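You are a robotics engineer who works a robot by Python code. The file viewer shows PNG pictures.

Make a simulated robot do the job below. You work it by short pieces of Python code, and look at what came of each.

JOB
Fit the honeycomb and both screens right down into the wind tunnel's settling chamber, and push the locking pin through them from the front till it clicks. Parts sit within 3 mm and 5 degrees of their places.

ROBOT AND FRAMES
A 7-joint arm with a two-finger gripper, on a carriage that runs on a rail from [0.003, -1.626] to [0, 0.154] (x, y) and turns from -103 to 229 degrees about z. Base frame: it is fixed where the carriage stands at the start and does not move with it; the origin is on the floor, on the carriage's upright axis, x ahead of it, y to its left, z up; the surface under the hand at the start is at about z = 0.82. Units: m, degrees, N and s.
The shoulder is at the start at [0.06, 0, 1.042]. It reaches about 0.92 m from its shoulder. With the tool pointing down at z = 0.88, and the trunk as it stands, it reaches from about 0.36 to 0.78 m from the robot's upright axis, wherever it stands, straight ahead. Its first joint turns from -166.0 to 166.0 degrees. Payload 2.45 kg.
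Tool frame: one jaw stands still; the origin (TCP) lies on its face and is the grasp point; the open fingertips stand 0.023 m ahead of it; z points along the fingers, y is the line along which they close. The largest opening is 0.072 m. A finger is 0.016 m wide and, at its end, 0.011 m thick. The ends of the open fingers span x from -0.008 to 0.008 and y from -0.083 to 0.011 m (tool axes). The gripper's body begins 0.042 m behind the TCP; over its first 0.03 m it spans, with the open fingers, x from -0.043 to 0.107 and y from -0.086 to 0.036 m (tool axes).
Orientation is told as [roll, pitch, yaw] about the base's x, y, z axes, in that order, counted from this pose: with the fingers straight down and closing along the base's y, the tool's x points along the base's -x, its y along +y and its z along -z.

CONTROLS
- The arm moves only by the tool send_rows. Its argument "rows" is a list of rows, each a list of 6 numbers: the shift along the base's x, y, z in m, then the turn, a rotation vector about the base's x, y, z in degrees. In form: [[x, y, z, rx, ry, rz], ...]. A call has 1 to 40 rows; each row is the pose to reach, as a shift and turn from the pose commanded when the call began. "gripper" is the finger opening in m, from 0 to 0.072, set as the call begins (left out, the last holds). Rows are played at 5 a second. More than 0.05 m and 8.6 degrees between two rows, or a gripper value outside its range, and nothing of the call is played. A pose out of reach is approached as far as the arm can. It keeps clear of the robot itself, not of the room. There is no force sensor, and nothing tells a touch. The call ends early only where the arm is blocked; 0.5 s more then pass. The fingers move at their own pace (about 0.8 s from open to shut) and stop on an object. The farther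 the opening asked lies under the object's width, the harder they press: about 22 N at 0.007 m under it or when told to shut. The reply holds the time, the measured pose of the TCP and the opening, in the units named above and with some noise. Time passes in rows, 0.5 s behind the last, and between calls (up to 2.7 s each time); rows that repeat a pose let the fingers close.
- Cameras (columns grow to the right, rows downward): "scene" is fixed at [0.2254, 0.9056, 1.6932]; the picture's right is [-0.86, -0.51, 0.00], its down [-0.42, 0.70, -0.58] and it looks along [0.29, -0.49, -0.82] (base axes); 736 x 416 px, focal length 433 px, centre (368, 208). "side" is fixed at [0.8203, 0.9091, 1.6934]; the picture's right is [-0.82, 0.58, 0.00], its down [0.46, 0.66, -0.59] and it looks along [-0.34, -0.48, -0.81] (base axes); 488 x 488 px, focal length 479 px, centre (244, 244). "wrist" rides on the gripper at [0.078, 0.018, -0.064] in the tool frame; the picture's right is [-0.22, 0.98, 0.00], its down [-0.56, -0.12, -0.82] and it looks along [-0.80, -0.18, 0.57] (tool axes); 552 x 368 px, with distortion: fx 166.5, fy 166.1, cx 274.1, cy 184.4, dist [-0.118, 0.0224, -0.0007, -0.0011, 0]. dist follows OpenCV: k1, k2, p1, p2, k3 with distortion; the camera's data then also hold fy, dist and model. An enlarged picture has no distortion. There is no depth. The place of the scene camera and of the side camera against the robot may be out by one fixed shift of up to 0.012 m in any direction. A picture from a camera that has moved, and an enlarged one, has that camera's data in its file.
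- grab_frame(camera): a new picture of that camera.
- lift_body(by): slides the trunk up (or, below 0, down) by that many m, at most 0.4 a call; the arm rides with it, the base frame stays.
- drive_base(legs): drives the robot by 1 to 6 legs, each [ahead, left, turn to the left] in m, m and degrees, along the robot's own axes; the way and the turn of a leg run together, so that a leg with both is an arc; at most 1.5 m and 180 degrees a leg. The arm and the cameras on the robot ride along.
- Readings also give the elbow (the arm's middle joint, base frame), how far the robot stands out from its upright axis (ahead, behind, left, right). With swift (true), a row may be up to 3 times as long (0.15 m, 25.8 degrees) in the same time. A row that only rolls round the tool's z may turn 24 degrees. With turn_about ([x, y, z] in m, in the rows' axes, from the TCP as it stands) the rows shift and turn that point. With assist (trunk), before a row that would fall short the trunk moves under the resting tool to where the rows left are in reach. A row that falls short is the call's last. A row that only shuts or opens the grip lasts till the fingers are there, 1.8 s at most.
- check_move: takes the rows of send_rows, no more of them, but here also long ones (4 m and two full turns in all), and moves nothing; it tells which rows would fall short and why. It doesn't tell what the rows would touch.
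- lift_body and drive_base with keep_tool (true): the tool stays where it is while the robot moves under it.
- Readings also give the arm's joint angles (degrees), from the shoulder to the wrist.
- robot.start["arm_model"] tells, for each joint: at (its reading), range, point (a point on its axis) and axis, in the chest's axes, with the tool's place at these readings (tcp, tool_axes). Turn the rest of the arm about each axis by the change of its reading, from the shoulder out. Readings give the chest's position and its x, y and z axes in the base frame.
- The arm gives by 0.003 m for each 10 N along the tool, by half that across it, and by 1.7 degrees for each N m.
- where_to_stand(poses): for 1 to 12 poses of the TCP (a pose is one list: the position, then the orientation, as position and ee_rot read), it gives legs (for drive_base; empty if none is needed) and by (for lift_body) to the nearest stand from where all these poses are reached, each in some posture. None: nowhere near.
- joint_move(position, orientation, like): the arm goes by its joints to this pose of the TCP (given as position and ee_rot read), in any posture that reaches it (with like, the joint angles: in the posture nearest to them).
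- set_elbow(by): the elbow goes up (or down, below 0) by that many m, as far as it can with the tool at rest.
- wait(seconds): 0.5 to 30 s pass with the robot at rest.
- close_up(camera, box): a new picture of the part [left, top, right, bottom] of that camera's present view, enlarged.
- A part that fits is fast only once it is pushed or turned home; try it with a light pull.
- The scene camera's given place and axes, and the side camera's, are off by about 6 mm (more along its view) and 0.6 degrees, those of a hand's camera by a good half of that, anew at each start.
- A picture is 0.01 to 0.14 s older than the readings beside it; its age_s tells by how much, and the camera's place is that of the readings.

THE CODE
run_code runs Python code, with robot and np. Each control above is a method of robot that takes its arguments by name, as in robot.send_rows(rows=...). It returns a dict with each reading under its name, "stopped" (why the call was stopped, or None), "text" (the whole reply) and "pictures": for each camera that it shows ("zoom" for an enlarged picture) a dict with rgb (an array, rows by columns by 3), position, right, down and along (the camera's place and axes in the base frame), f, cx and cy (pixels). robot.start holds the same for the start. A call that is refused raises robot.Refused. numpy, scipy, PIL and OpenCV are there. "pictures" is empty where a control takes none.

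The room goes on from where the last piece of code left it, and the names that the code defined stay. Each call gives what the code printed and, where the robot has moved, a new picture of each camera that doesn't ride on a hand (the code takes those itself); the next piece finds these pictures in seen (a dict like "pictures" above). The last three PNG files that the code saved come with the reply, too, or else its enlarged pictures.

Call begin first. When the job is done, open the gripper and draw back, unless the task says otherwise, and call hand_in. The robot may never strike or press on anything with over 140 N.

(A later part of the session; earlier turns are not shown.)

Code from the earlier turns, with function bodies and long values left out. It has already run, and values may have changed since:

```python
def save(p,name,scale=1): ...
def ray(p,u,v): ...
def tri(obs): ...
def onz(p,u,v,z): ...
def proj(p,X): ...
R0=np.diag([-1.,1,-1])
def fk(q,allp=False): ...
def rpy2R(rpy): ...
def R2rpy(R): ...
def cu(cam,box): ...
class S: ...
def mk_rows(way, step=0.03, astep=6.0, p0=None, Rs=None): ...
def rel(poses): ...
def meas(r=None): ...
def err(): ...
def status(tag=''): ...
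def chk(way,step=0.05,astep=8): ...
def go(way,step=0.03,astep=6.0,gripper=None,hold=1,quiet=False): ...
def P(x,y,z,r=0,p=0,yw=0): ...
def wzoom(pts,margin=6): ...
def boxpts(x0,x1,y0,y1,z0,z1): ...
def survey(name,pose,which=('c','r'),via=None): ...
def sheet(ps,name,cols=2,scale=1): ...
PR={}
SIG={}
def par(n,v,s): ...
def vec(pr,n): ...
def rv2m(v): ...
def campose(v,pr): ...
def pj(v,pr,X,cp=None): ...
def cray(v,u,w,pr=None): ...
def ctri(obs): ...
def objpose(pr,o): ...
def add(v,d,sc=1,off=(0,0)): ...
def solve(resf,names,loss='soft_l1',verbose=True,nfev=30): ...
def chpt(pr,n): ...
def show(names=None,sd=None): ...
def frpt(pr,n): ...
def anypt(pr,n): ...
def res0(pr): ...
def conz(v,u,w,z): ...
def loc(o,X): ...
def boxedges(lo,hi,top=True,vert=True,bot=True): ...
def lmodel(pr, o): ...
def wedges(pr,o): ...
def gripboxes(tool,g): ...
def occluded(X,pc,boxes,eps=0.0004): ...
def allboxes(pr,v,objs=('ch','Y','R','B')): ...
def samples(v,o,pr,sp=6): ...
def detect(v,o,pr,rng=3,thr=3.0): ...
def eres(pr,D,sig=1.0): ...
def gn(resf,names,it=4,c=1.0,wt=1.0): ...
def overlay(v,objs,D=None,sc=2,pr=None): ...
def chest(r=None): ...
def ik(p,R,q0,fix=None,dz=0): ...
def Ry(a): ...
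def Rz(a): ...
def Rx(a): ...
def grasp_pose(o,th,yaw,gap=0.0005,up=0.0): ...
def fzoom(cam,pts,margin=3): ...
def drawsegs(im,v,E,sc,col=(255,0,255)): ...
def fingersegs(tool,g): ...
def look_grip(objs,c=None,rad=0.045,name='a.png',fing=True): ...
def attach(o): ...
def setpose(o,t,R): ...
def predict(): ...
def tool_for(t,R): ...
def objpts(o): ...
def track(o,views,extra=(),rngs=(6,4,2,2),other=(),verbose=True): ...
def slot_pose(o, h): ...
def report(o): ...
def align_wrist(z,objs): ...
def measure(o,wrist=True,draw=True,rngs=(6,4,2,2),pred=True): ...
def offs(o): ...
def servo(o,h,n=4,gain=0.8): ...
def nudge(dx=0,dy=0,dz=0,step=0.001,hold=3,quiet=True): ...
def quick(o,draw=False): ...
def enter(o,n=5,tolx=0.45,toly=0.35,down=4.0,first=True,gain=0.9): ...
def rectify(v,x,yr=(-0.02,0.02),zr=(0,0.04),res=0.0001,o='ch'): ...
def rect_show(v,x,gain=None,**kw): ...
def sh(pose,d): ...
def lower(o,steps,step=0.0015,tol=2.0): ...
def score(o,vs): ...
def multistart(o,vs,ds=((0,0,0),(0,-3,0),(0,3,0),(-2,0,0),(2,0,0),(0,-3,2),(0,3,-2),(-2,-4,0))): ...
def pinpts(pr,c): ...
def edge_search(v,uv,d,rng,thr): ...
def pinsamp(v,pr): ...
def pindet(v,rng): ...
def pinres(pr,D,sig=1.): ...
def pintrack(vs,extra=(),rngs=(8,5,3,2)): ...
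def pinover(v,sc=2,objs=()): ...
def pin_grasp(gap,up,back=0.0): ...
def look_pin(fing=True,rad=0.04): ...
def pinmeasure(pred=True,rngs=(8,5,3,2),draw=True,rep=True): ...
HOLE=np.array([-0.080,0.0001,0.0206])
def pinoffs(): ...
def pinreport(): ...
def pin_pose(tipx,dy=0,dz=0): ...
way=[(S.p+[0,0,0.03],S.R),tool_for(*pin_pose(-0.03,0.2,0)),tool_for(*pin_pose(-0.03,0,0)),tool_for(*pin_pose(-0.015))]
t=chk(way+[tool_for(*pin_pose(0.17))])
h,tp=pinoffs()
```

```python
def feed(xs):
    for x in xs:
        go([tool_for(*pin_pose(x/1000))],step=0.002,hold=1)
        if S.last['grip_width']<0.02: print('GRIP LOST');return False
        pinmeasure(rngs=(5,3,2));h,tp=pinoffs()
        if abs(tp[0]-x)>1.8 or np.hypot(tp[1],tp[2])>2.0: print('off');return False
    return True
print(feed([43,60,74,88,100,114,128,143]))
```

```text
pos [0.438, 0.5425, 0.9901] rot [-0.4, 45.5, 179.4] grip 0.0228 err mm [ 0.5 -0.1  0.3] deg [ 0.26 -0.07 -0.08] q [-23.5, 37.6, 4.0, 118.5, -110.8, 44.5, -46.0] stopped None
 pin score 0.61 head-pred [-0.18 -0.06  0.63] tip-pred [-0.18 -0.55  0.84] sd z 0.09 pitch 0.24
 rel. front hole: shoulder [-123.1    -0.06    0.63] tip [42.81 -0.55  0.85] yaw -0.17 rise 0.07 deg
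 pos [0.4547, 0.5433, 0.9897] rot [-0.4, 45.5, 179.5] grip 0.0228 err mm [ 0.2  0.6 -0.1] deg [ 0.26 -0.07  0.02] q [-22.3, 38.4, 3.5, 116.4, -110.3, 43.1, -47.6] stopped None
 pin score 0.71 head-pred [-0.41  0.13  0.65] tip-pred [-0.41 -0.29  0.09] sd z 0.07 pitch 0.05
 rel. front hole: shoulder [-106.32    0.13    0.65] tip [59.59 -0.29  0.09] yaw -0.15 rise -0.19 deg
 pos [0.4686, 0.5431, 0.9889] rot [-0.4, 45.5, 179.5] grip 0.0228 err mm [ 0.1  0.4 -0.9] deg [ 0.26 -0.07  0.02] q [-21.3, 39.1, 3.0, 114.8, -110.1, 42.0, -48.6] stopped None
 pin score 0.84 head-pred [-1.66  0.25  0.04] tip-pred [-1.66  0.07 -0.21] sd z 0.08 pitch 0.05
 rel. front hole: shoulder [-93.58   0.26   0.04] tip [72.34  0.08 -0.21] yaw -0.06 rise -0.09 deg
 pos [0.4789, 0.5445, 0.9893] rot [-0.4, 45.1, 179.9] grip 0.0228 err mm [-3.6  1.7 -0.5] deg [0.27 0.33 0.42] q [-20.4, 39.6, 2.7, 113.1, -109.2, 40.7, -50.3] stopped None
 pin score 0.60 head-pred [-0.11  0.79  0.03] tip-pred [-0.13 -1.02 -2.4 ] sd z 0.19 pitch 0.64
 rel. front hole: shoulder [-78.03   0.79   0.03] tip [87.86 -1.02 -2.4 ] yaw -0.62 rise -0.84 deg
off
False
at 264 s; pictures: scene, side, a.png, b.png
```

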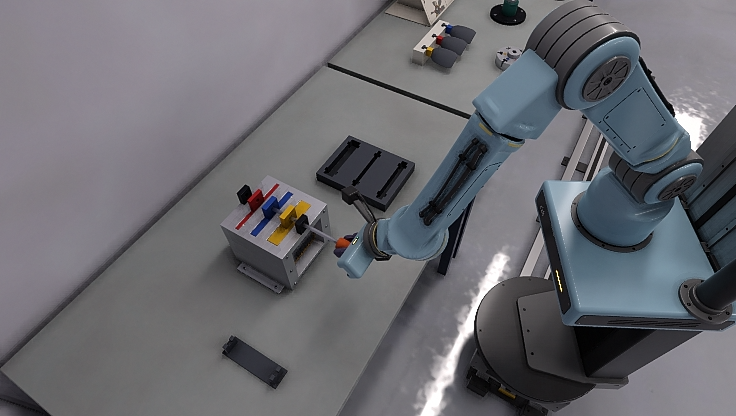

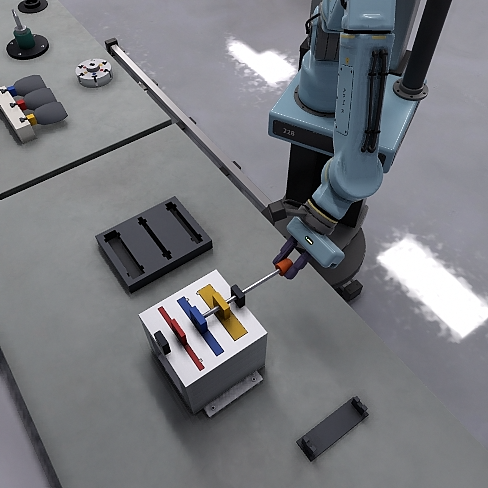

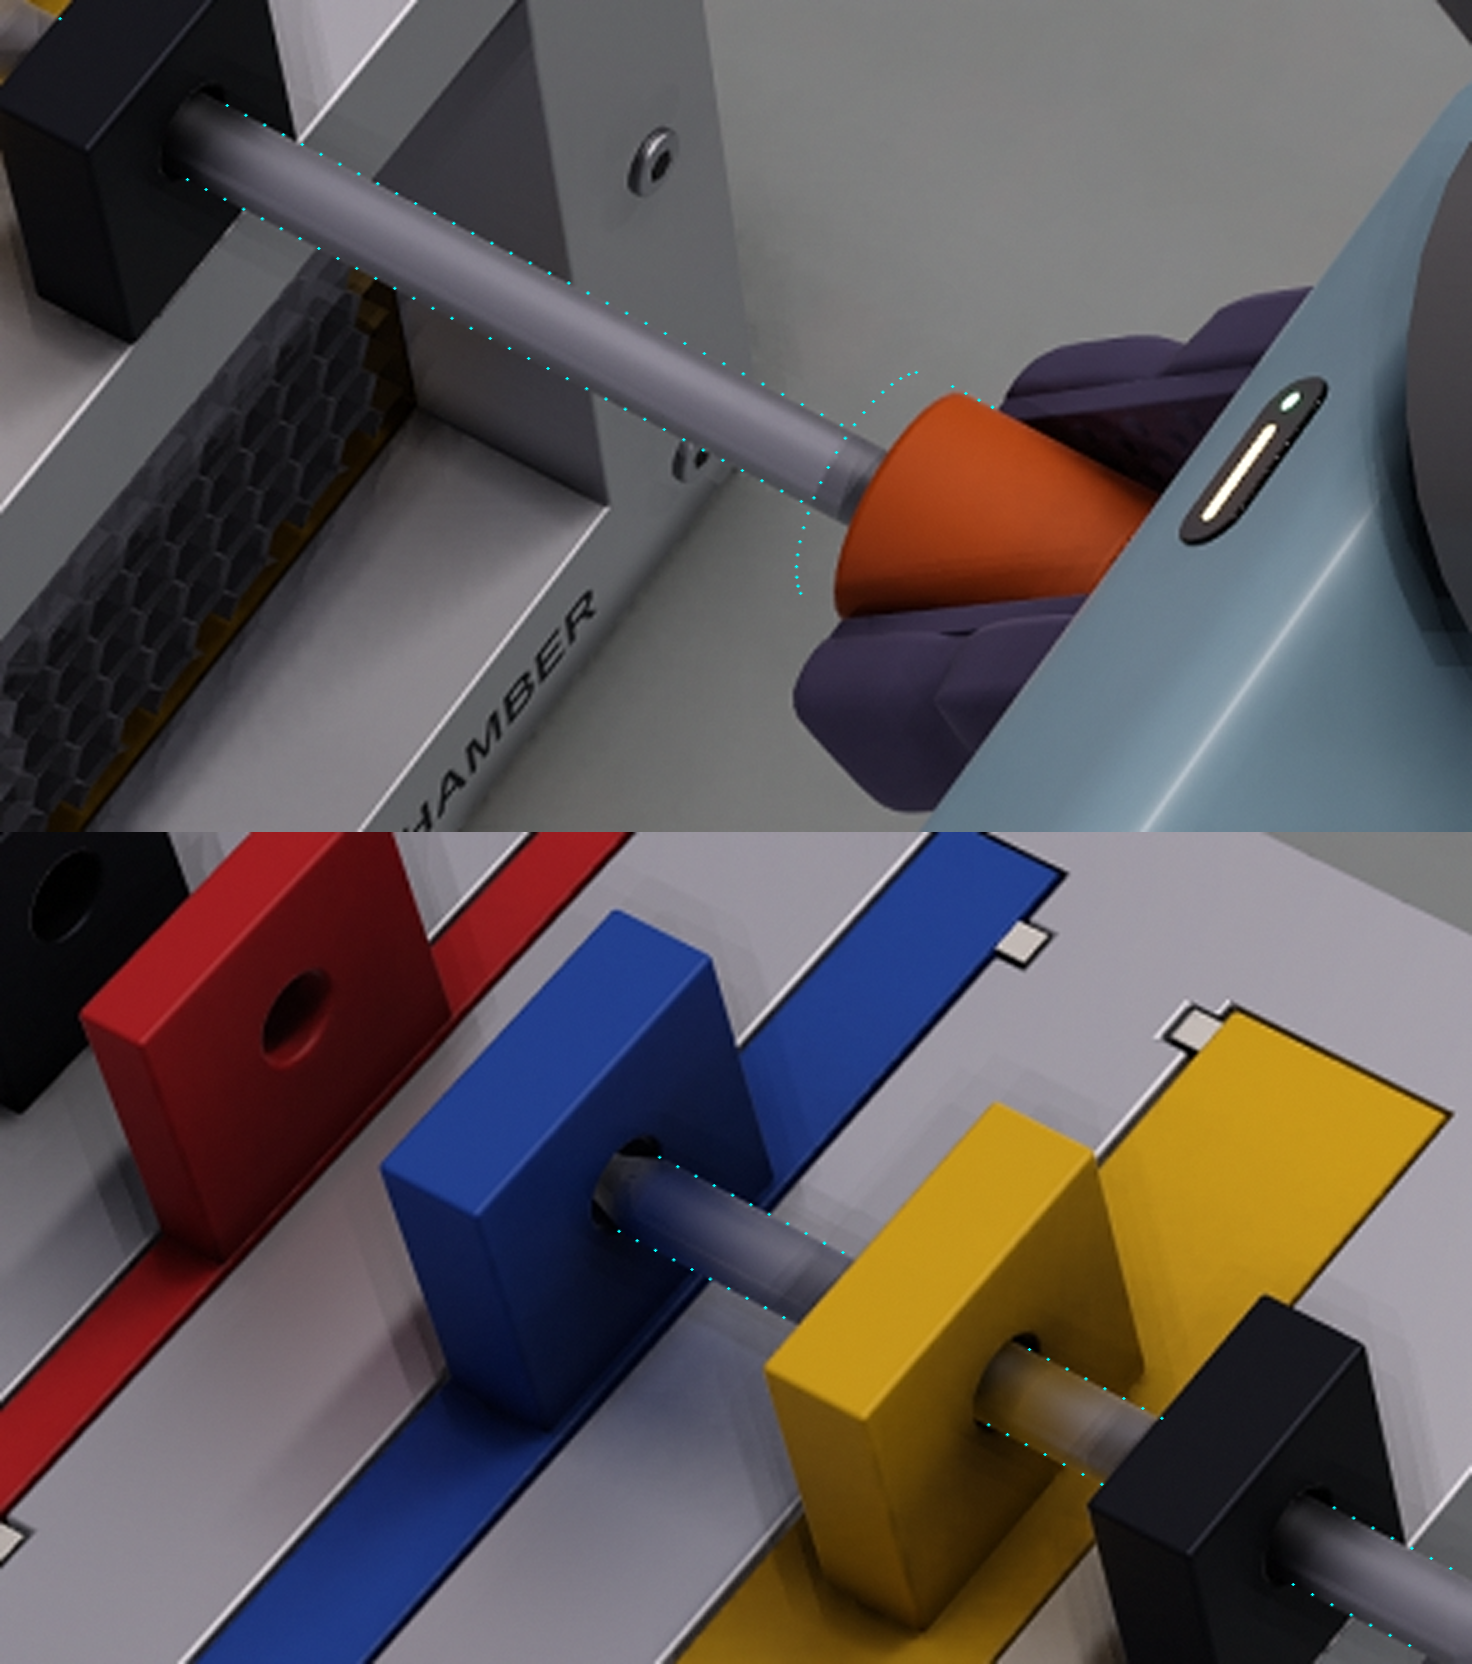

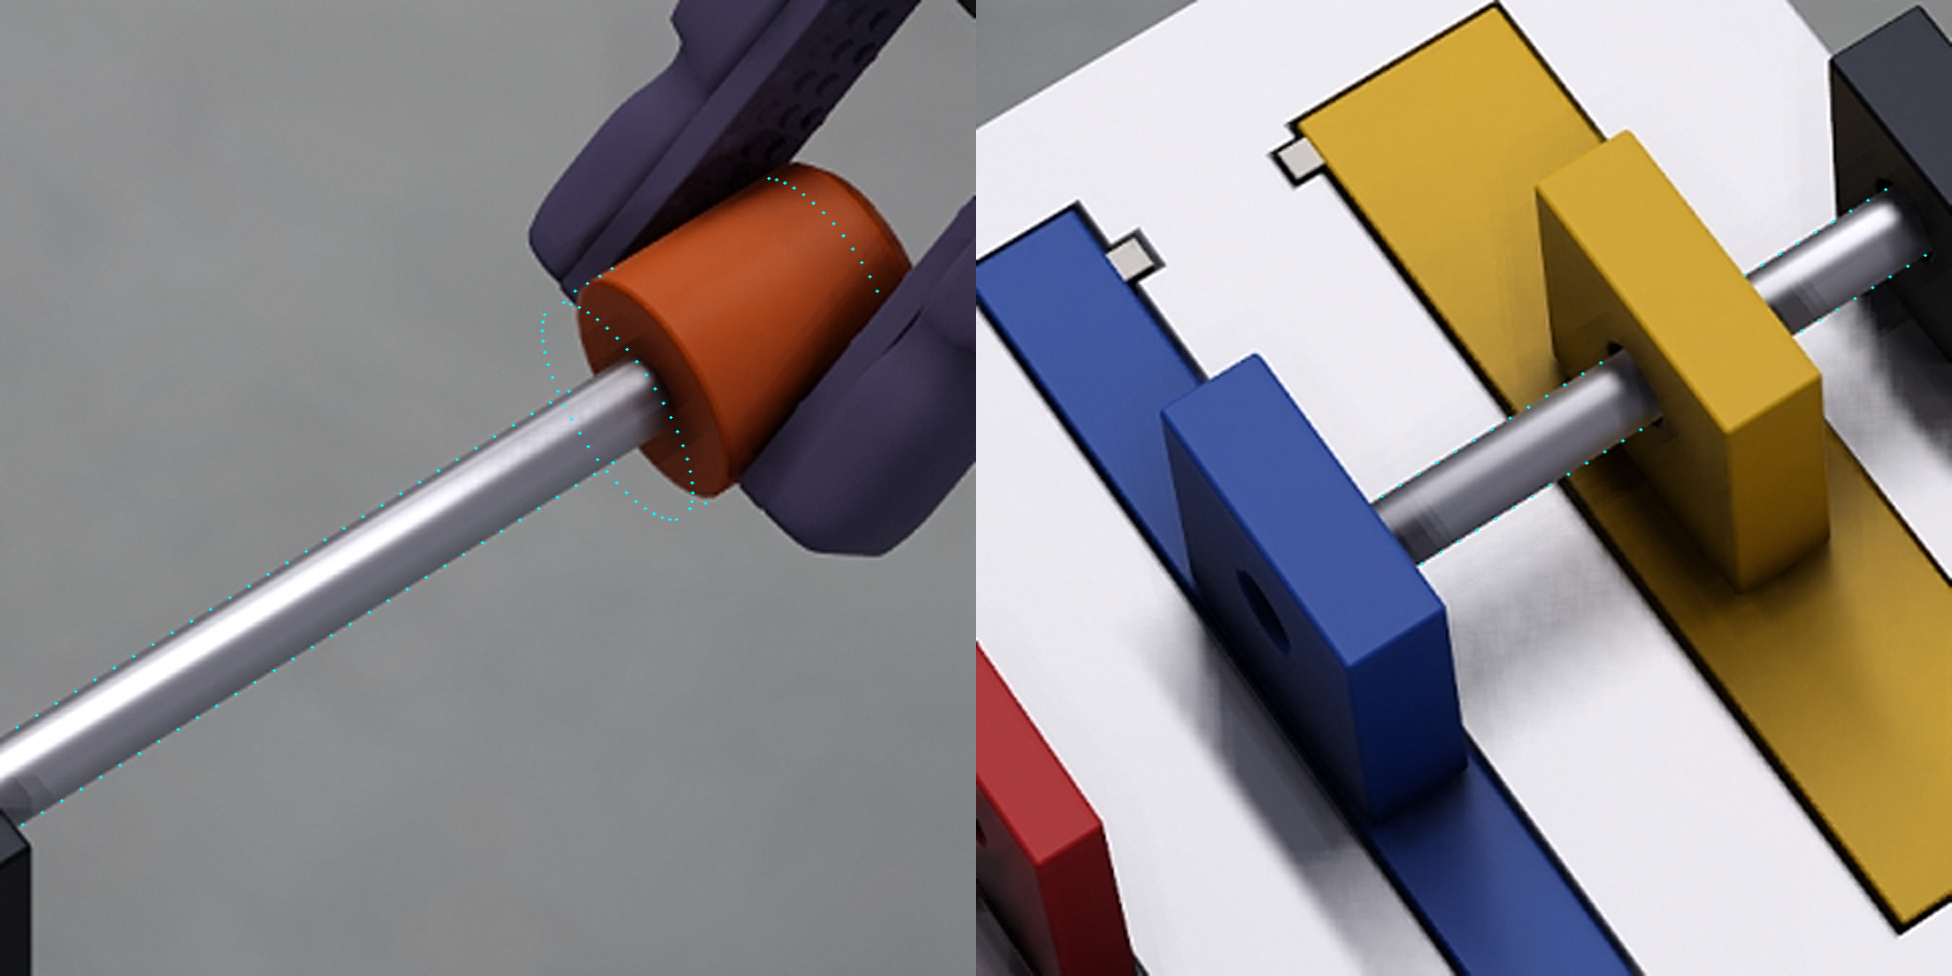

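```python
predict();t,R=objpose(PR,'P');setpose('P',t-0.0045*R[:,0],R)
vs=pinmeasure(pred=False,rngs=(6,4,3,2),draw=False)
go([tool_for(*pin_pose(0.083))],step=0.0015,hold=2)
predict();t,R=objpose(PR,'P');vs=pinmeasure(pred=False,rngs=(8,5,3,2))
pa=boxpts(0.583,0.66,0.535,0.572,0.96,0.998);pb=boxpts(0.66,0.743,0.535,0.572,0.96,0.998)
za=fzoom('scene',pa,1);zb=fzoom('side',pa,1);zc=fzoom('scene',pb,1);zd=fzoom('side',pb,1)
sheet([rect_show(za,-0.080,3),rect_show(za,-0.046,1.5),rect_show(zc,-0.001,2),rect_show(zc,0.039),
       rect_show(zb,-0.068,3),rect_show(zb,-0.034,1.5),rect_show(zd,0.011),rect_show(zd,0.047)],'c.png',4)
```

```text
pin score 0.83 head-pred [0.17 0.97 0.26] tip-pred [ 0.17 -0.03 -0.31] sd z 0.07 pitch 0.11
 rel. front hole: shoulder [-82.24   0.97   0.26] tip [83.67 -0.03 -0.31] yaw -0.34 rise -0.20 deg
 pos [0.479, 0.5441, 0.9889] rot [-0.5, 45.4, 180.0] grip 0.0228 err mm [ 1.5  1.3 -0.9] deg [0.34 0.03 0.6 ] q [-20.5, 39.6, 2.7, 113.4, -109.7, 40.8, -49.8] stopped None
 pin score 0.81 head-pred [1.12 0.75 0.09] tip-pred [ 1.12  0.04 -0.34] sd z 0.08 pitch 0.13
 rel. front hole: shoulder [-81.79   0.75   0.09] tip [84.12  0.03 -0.35] yaw -0.25 rise -0.15 deg
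at 265 s; pictures: scene, side, a.png, b.png, c.png
```

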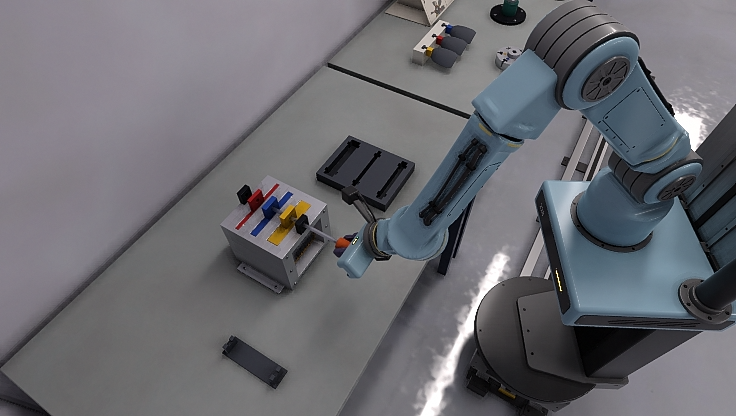

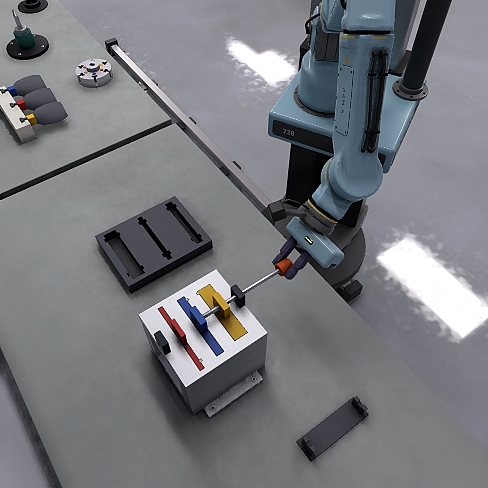

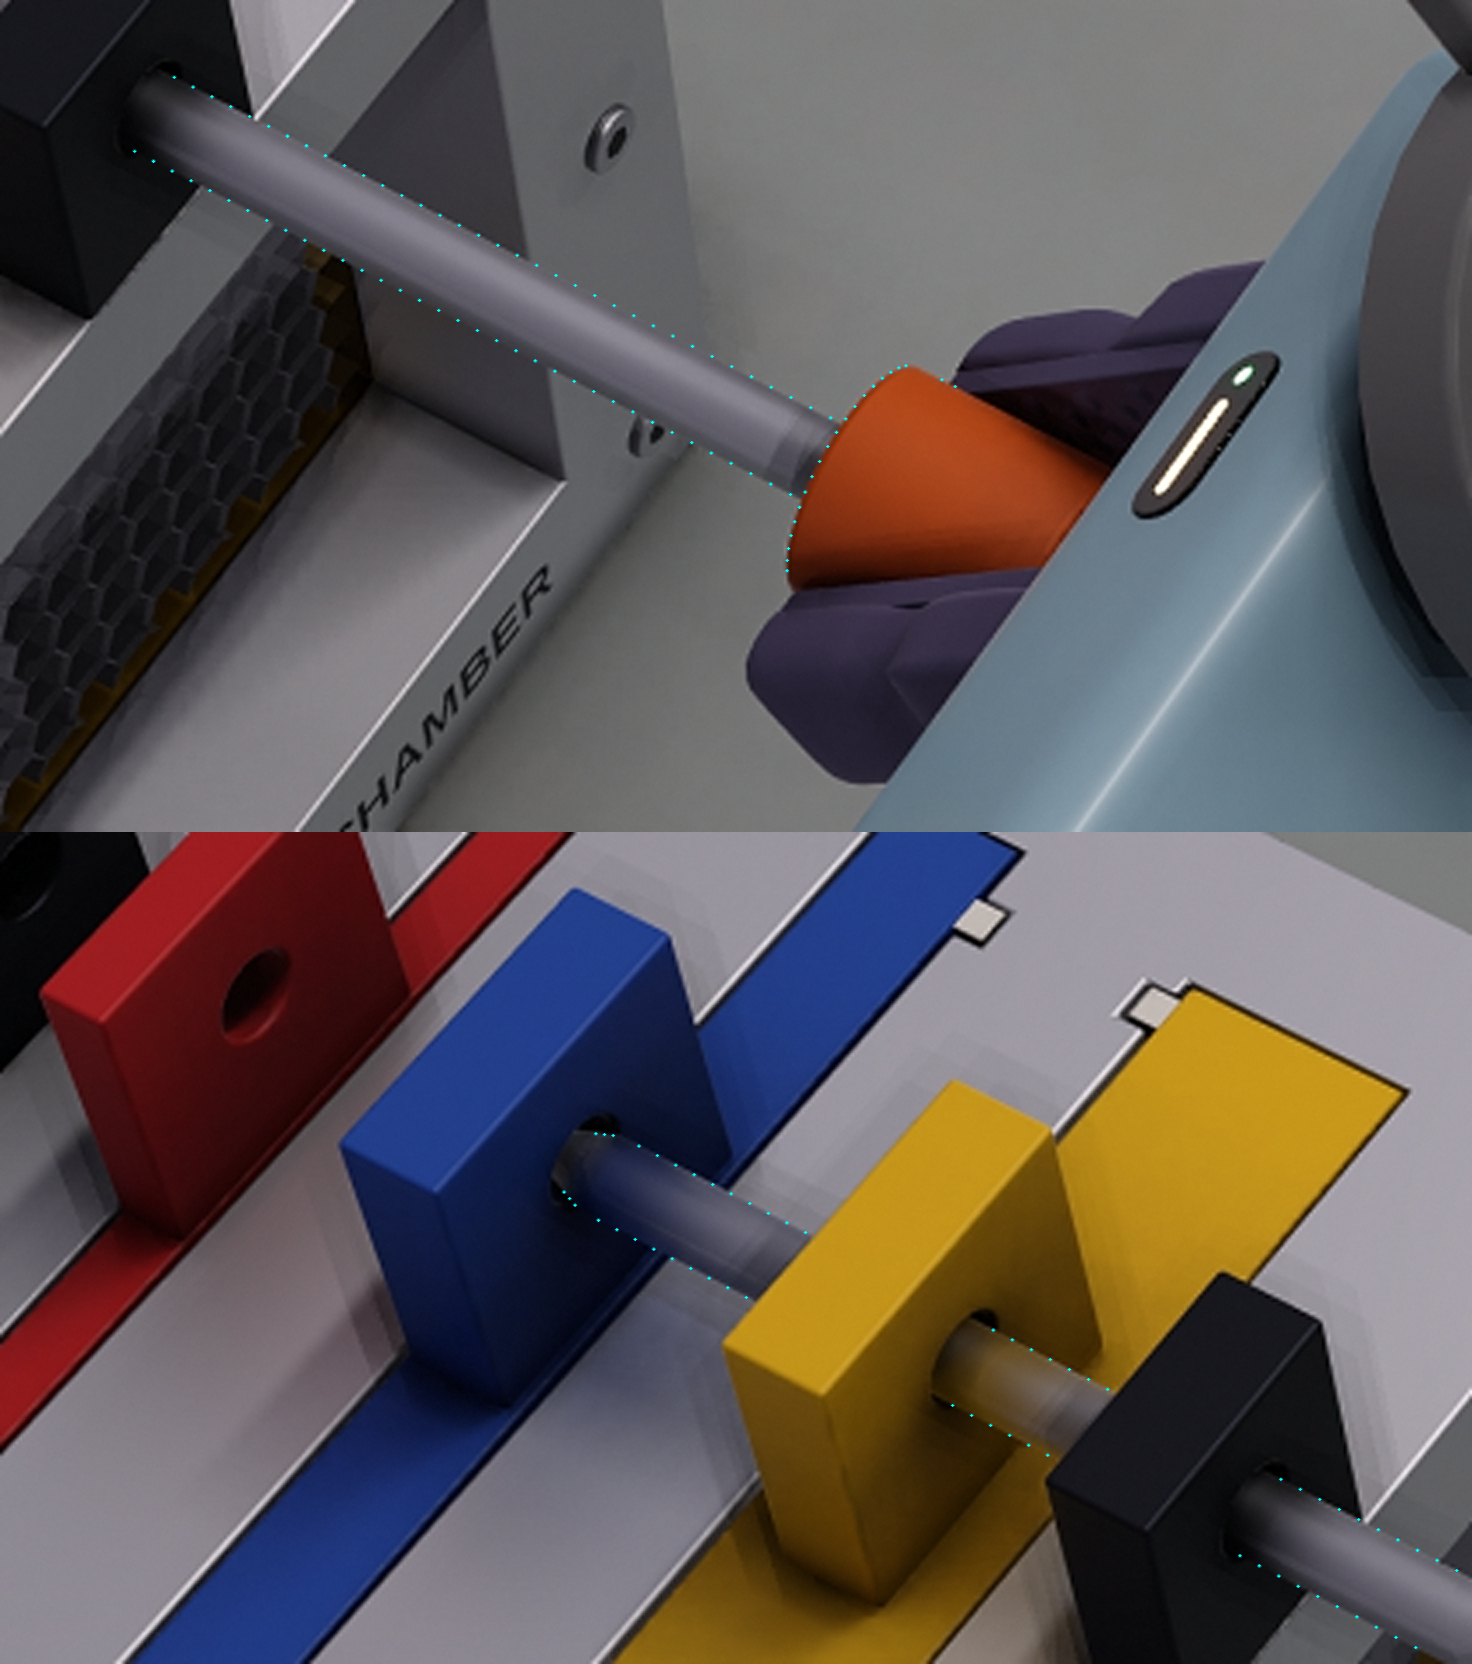

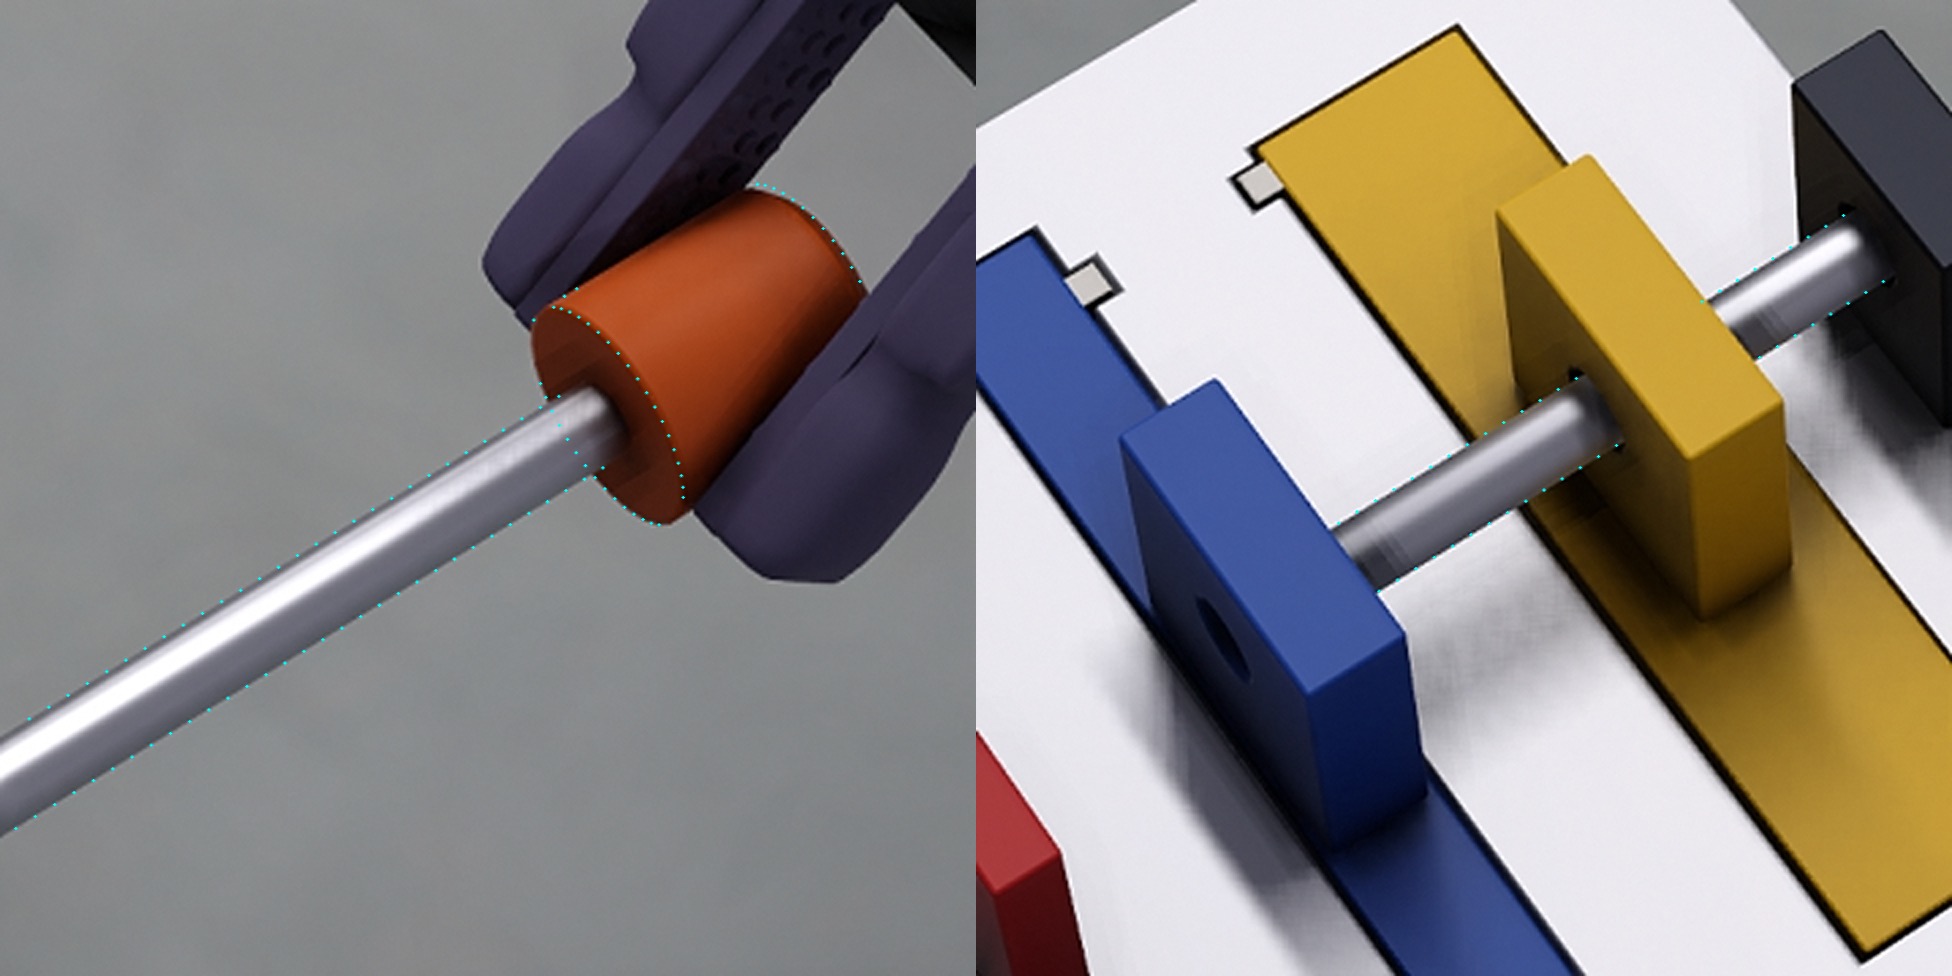

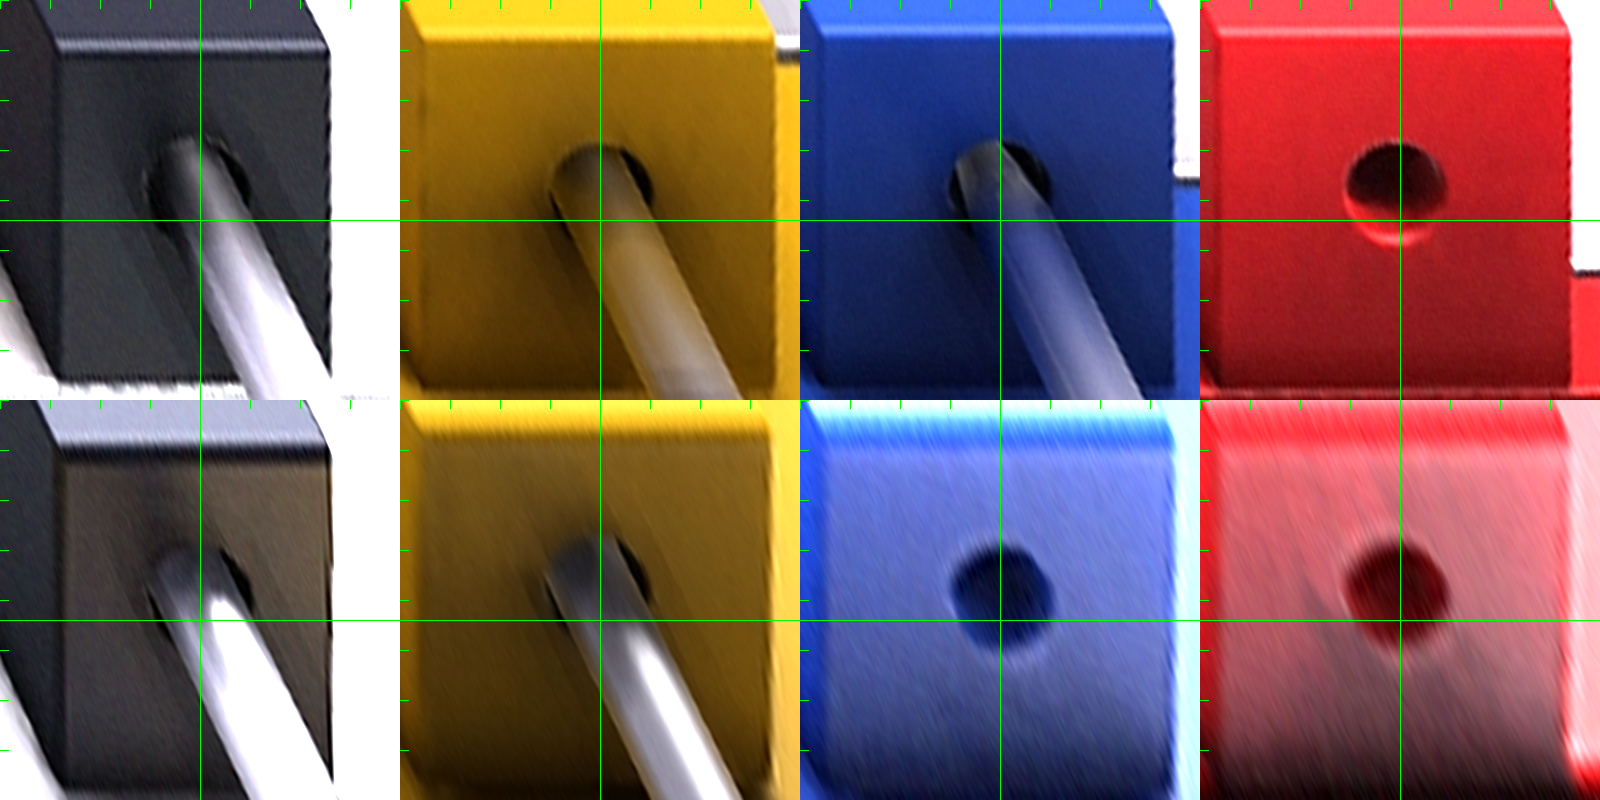

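```python
go([(S.p,S.R)],gripper=0.04,hold=3)
go([(S.p+[0,-0.004,0],S.R)],step=0.002,hold=0,quiet=True)
go([(S.p+[-0.042,0,0],S.R)],step=0.007,hold=1)
vs=pinmeasure(pred=False,rngs=(8,5,3,2),draw=False)
tc,Rc=objpose(PR,'ch');RP=Rc@Ry(-60)@Rz(180)@R0
def push_pose(xc,dy=0,dz=0):
    # leading fingertip edge at xc (m) from the front lug's face, on the pin's axis
    return tc+Rc@(HOLE+[xc,dy,dz])-RP@np.array([0.007,0,0.0225]),RP
h,tp=pinoffs();xb=h[0]/1000-0.026
way=[push_pose(xb-0.015)]
t=chk(way+[push_pose(-0.02)]);print(t)
assert 'every row is in reach' in t
go(way,step=0.006,astep=3,hold=3,gripper=0.0)
go([push_pose(xb-0.004)],step=0.003,hold=2)
zs=look_pin()
```

```text
pos [0.477, 0.5429, 0.9887] rot [-0.4, 45.4, 179.3] grip 0.0399 err mm [-0.5  0.1 -1.1] deg [ 0.27  0.03 -0.18] q [-20.6, 39.6, 2.7, 113.3, -109.2, 41.2, -50.0] stopped None
 pos [0.4364, 0.5389, 0.9894] rot [-0.6, 45.4, 179.4] grip 0.0399 err mm [ 0.9  0.1 -0.4] deg [0.41 0.03 0.07] q [-23.7, 37.4, 3.7, 119.2, -111.2, 44.4, -45.3] stopped None
 pin score 0.84 head-pred [ 0.04  0.26 -1.98] tip-pred [ 0.03 -0.13  0.12] sd z 0.07 pitch 0.12
 rel. front hole: shoulder [-81.75   1.01  -1.89] tip [84.15 -0.1  -0.23] yaw -0.38 rise 0.58 deg
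every row is in reach
 pos [0.4368, 0.5529, 0.9856] rot [-0.5, 60.2, 179.7] grip 0.0 err mm [-0.4 -0.6 -0.6] deg [ 0.24 -0.15 -0.03] q [-31.5, 42.4, -1.3, 119.7, -126.7, 60.1, -34.9] stopped None
 pos [0.4484, 0.5549, 0.986] rot [-0.5, 60.2, 179.7] grip 0.0 err mm [ 0.2  1.4 -0.2] deg [ 0.24 -0.15 -0.03] q [-30.5, 42.8, -1.6, 118.6, -127.1, 59.0, -35.1] stopped None
at 272 s; pictures: scene, side, a.png, b.png, c.png
```

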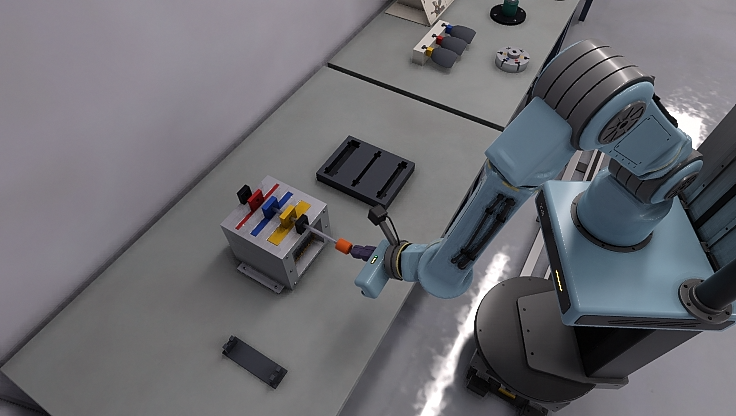

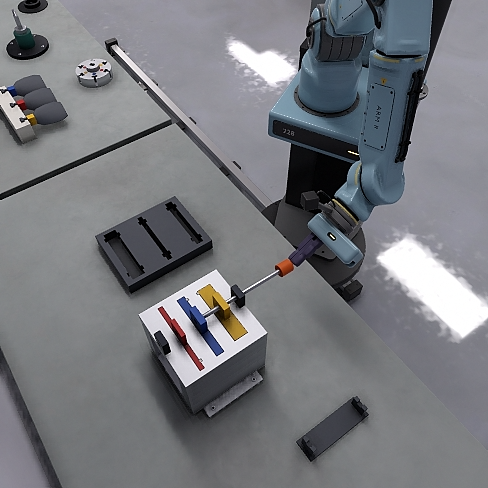

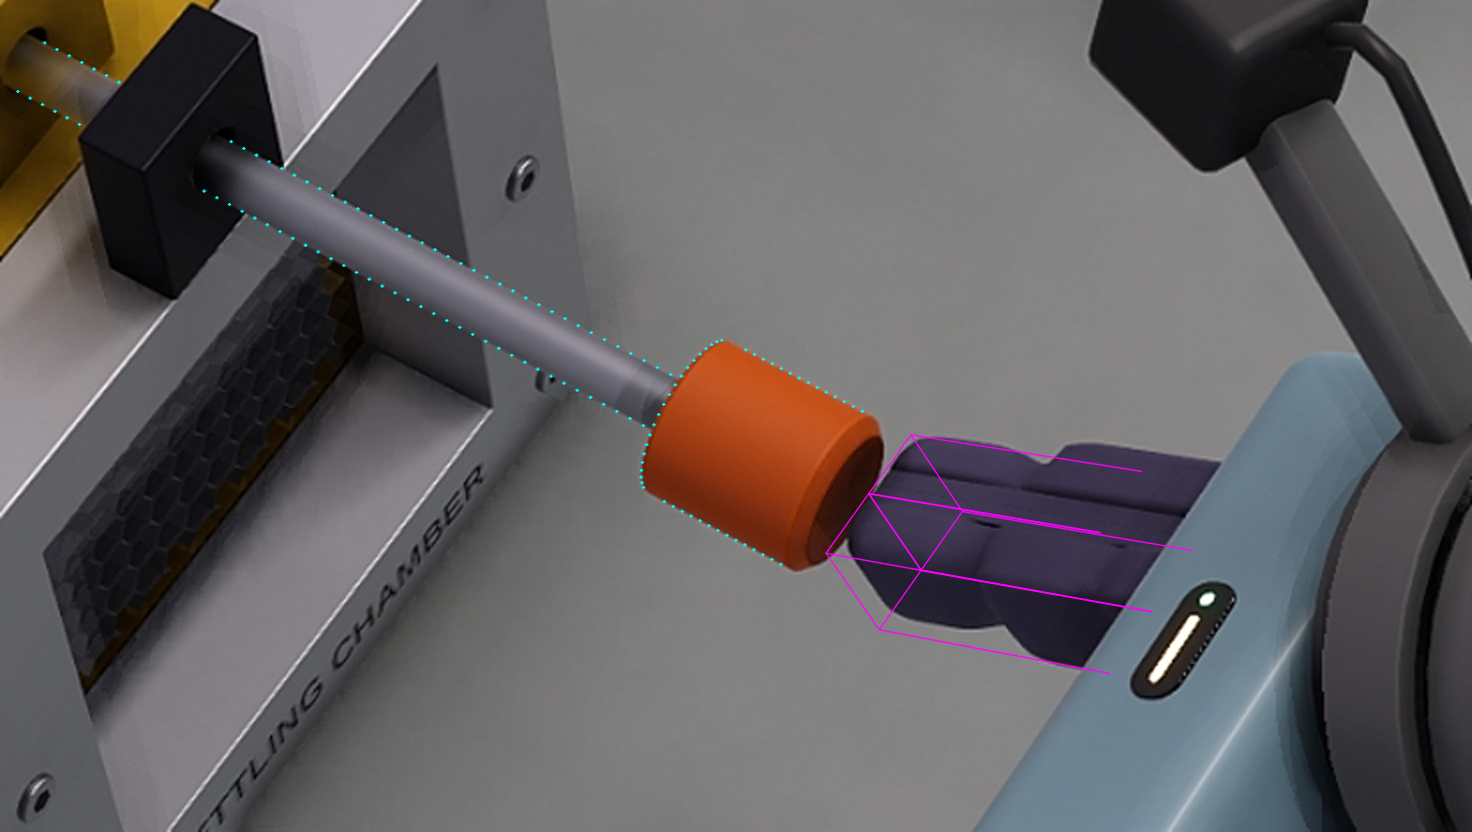

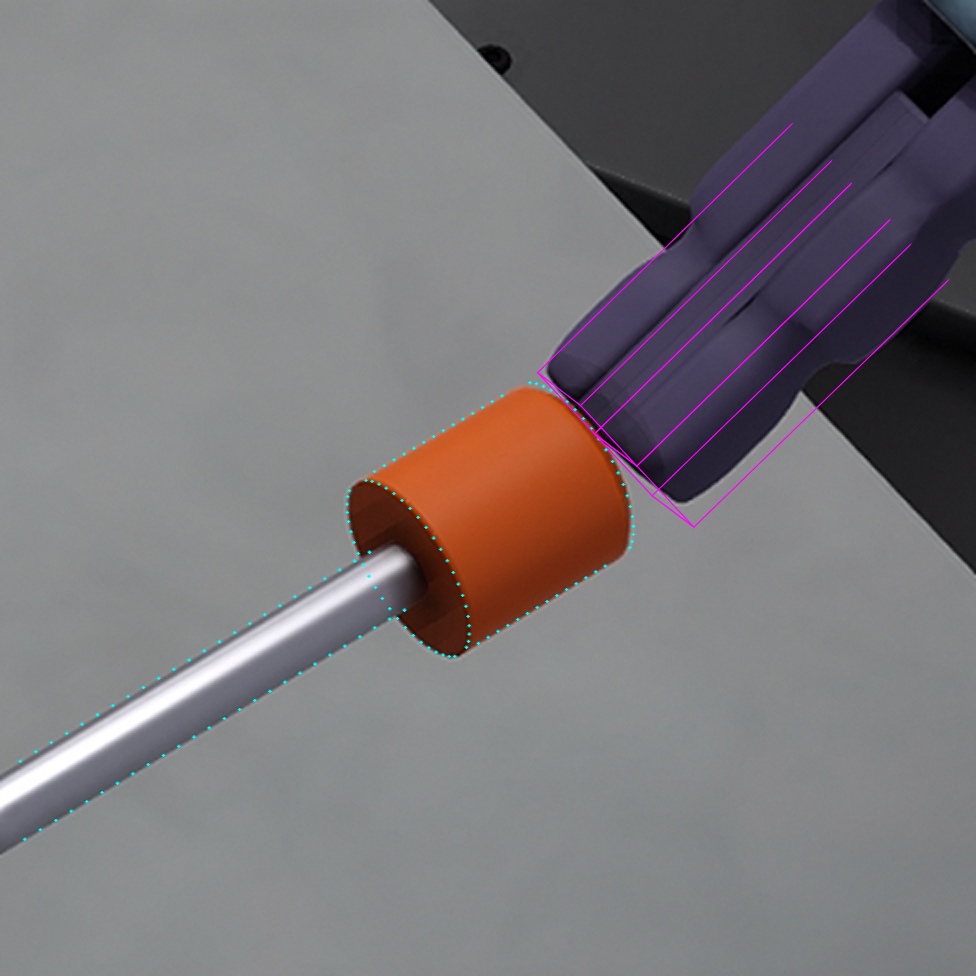

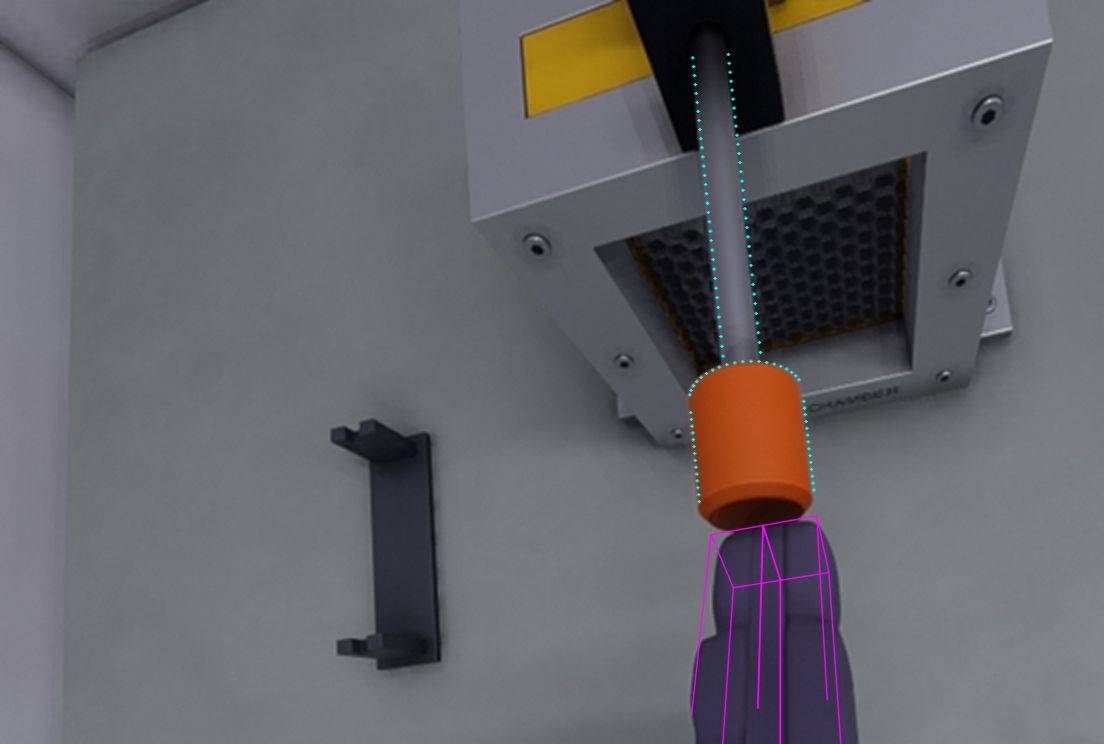

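```python
def pinfit(xguess,draw=True):
    best=None;t,R=objpose(PR,'P');h,_=pinoffs()
    setpose('P',t+R[:,0]*(xguess-h[0])/1000,R);t,R=objpose(PR,'P');L=PR['Ls']
    def bx(a,b,r=0.014): return np.array(boxpts(a,b,-r,r,-r,r))@R.T+t
    vs=[fzoom(c,b,1) for b in (bx(-0.03,0.06),bx(L-0.07,L+0.025)) for c in('scene','side')]
    for v in vs: v['grip']=S.last['grip_width']
    for d in (0,-2,-4,-6,-8,2,4):
        setpose('P',t+R[:,0]*d/1000,R);sd,scv=pintrack(vs,rngs=(6,4,2))
        if best is None or scv>best[0]: best=(scv,objpose(PR,'P'))
    setpose('P',*best[1]);print(' score %.2f'%best[0],end='');pinreport()
    if draw: sheet([pinover(vs[0]),pinover(vs[2])],'a.png',1);sheet([pinover(vs[1]),pinover(vs[3])],'b.png')
    return vs
def push(xs,dy=0.0008,dz=-0.001,maxlag=6,step=0.0015):
    for x in xs:   # x: shoulder position wanted (mm)
        go([push_pose(x/1000-0.026,dy,dz)],step=step,hold=2)
        pinfit(max(x-1,pinoffs()[0][0]));lag=x-pinoffs()[0][0];print('   cmd',x,'lag %.2f'%lag)
        if lag>maxlag: return False
    return True
print(push([-81,-78,-75,-72,-68]))
```

```text
pos [0.4514, 0.5536, 0.9842] rot [-0.5, 60.2, 179.7] grip 0.0 err mm [-1.6 -0.7 -1. ] deg [ 0.24 -0.15 -0.03] q [-30.2, 43.1, -1.7, 118.0, -127.1, 58.7, -35.3] stopped None
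 score 0.82 rel. front hole: shoulder [-81.76   1.32  -1.98] tip [84.14 -0.03 -0.33] yaw -0.46 rise 0.57 deg
   cmd -81 lag 0.76
 pos [0.4538, 0.5551, 0.9841] rot [-0.5, 59.9, 179.9] grip 0.0 err mm [-2.2  0.8 -1.1] deg [0.24 0.15 0.17] q [-30.1, 43.0, -1.7, 117.9, -127.1, 58.4, -35.4] stopped None
 score 0.77 rel. front hole: shoulder [-81.19   1.7   -1.76] tip [84.71 -0.09 -0.12] yaw -0.62 rise 0.57 deg
   cmd -78 lag 3.19
 pos [0.4556, 0.5556, 0.9852] rot [-0.5, 59.9, 179.8] grip 0.0 err mm [-3.4  1.3  0. ] deg [0.24 0.15 0.07] q [-29.8, 43.1, -1.8, 117.6, -127.1, 58.1, -35.5] stopped None
 score 0.84 rel. front hole: shoulder [-78.31   1.72  -1.8 ] tip [87.59 -0.29 -0.66] yaw -0.69 rise 0.39 deg
   cmd -75 lag 3.31
 pos [0.4575, 0.5547, 0.9859] rot [-0.5, 59.9, 179.8] grip 0.0 err mm [-4.5  0.4  0.7] deg [0.24 0.15 0.07] q [-29.6, 43.2, -1.8, 117.2, -127.0, 57.8, -35.7] stopped None
 score 0.79 rel. front hole: shoulder [-75.82   1.87  -1.84] tip [90.07 -0.32 -0.48] yaw -0.76 rise 0.47 deg
   cmd -72 lag 3.82
 pos [0.4606, 0.556, 0.9861] rot [-0.4, 59.8, 179.9] grip 0.0 err mm [-5.4  1.6  0.9] deg [0.19 0.25 0.08] q [-29.3, 43.4, -2.0, 116.8, -127.1, 57.4, -35.9] stopped None
 score 0.78 rel. front hole: shoulder [-71.74   1.66  -1.81] tip [94.15 -0.46 -0.85] yaw -0.73 rise 0.33 deg
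   cmd -68 lag 3.74
True
at 277 s; pictures: scene, side, a.png, b.png
```

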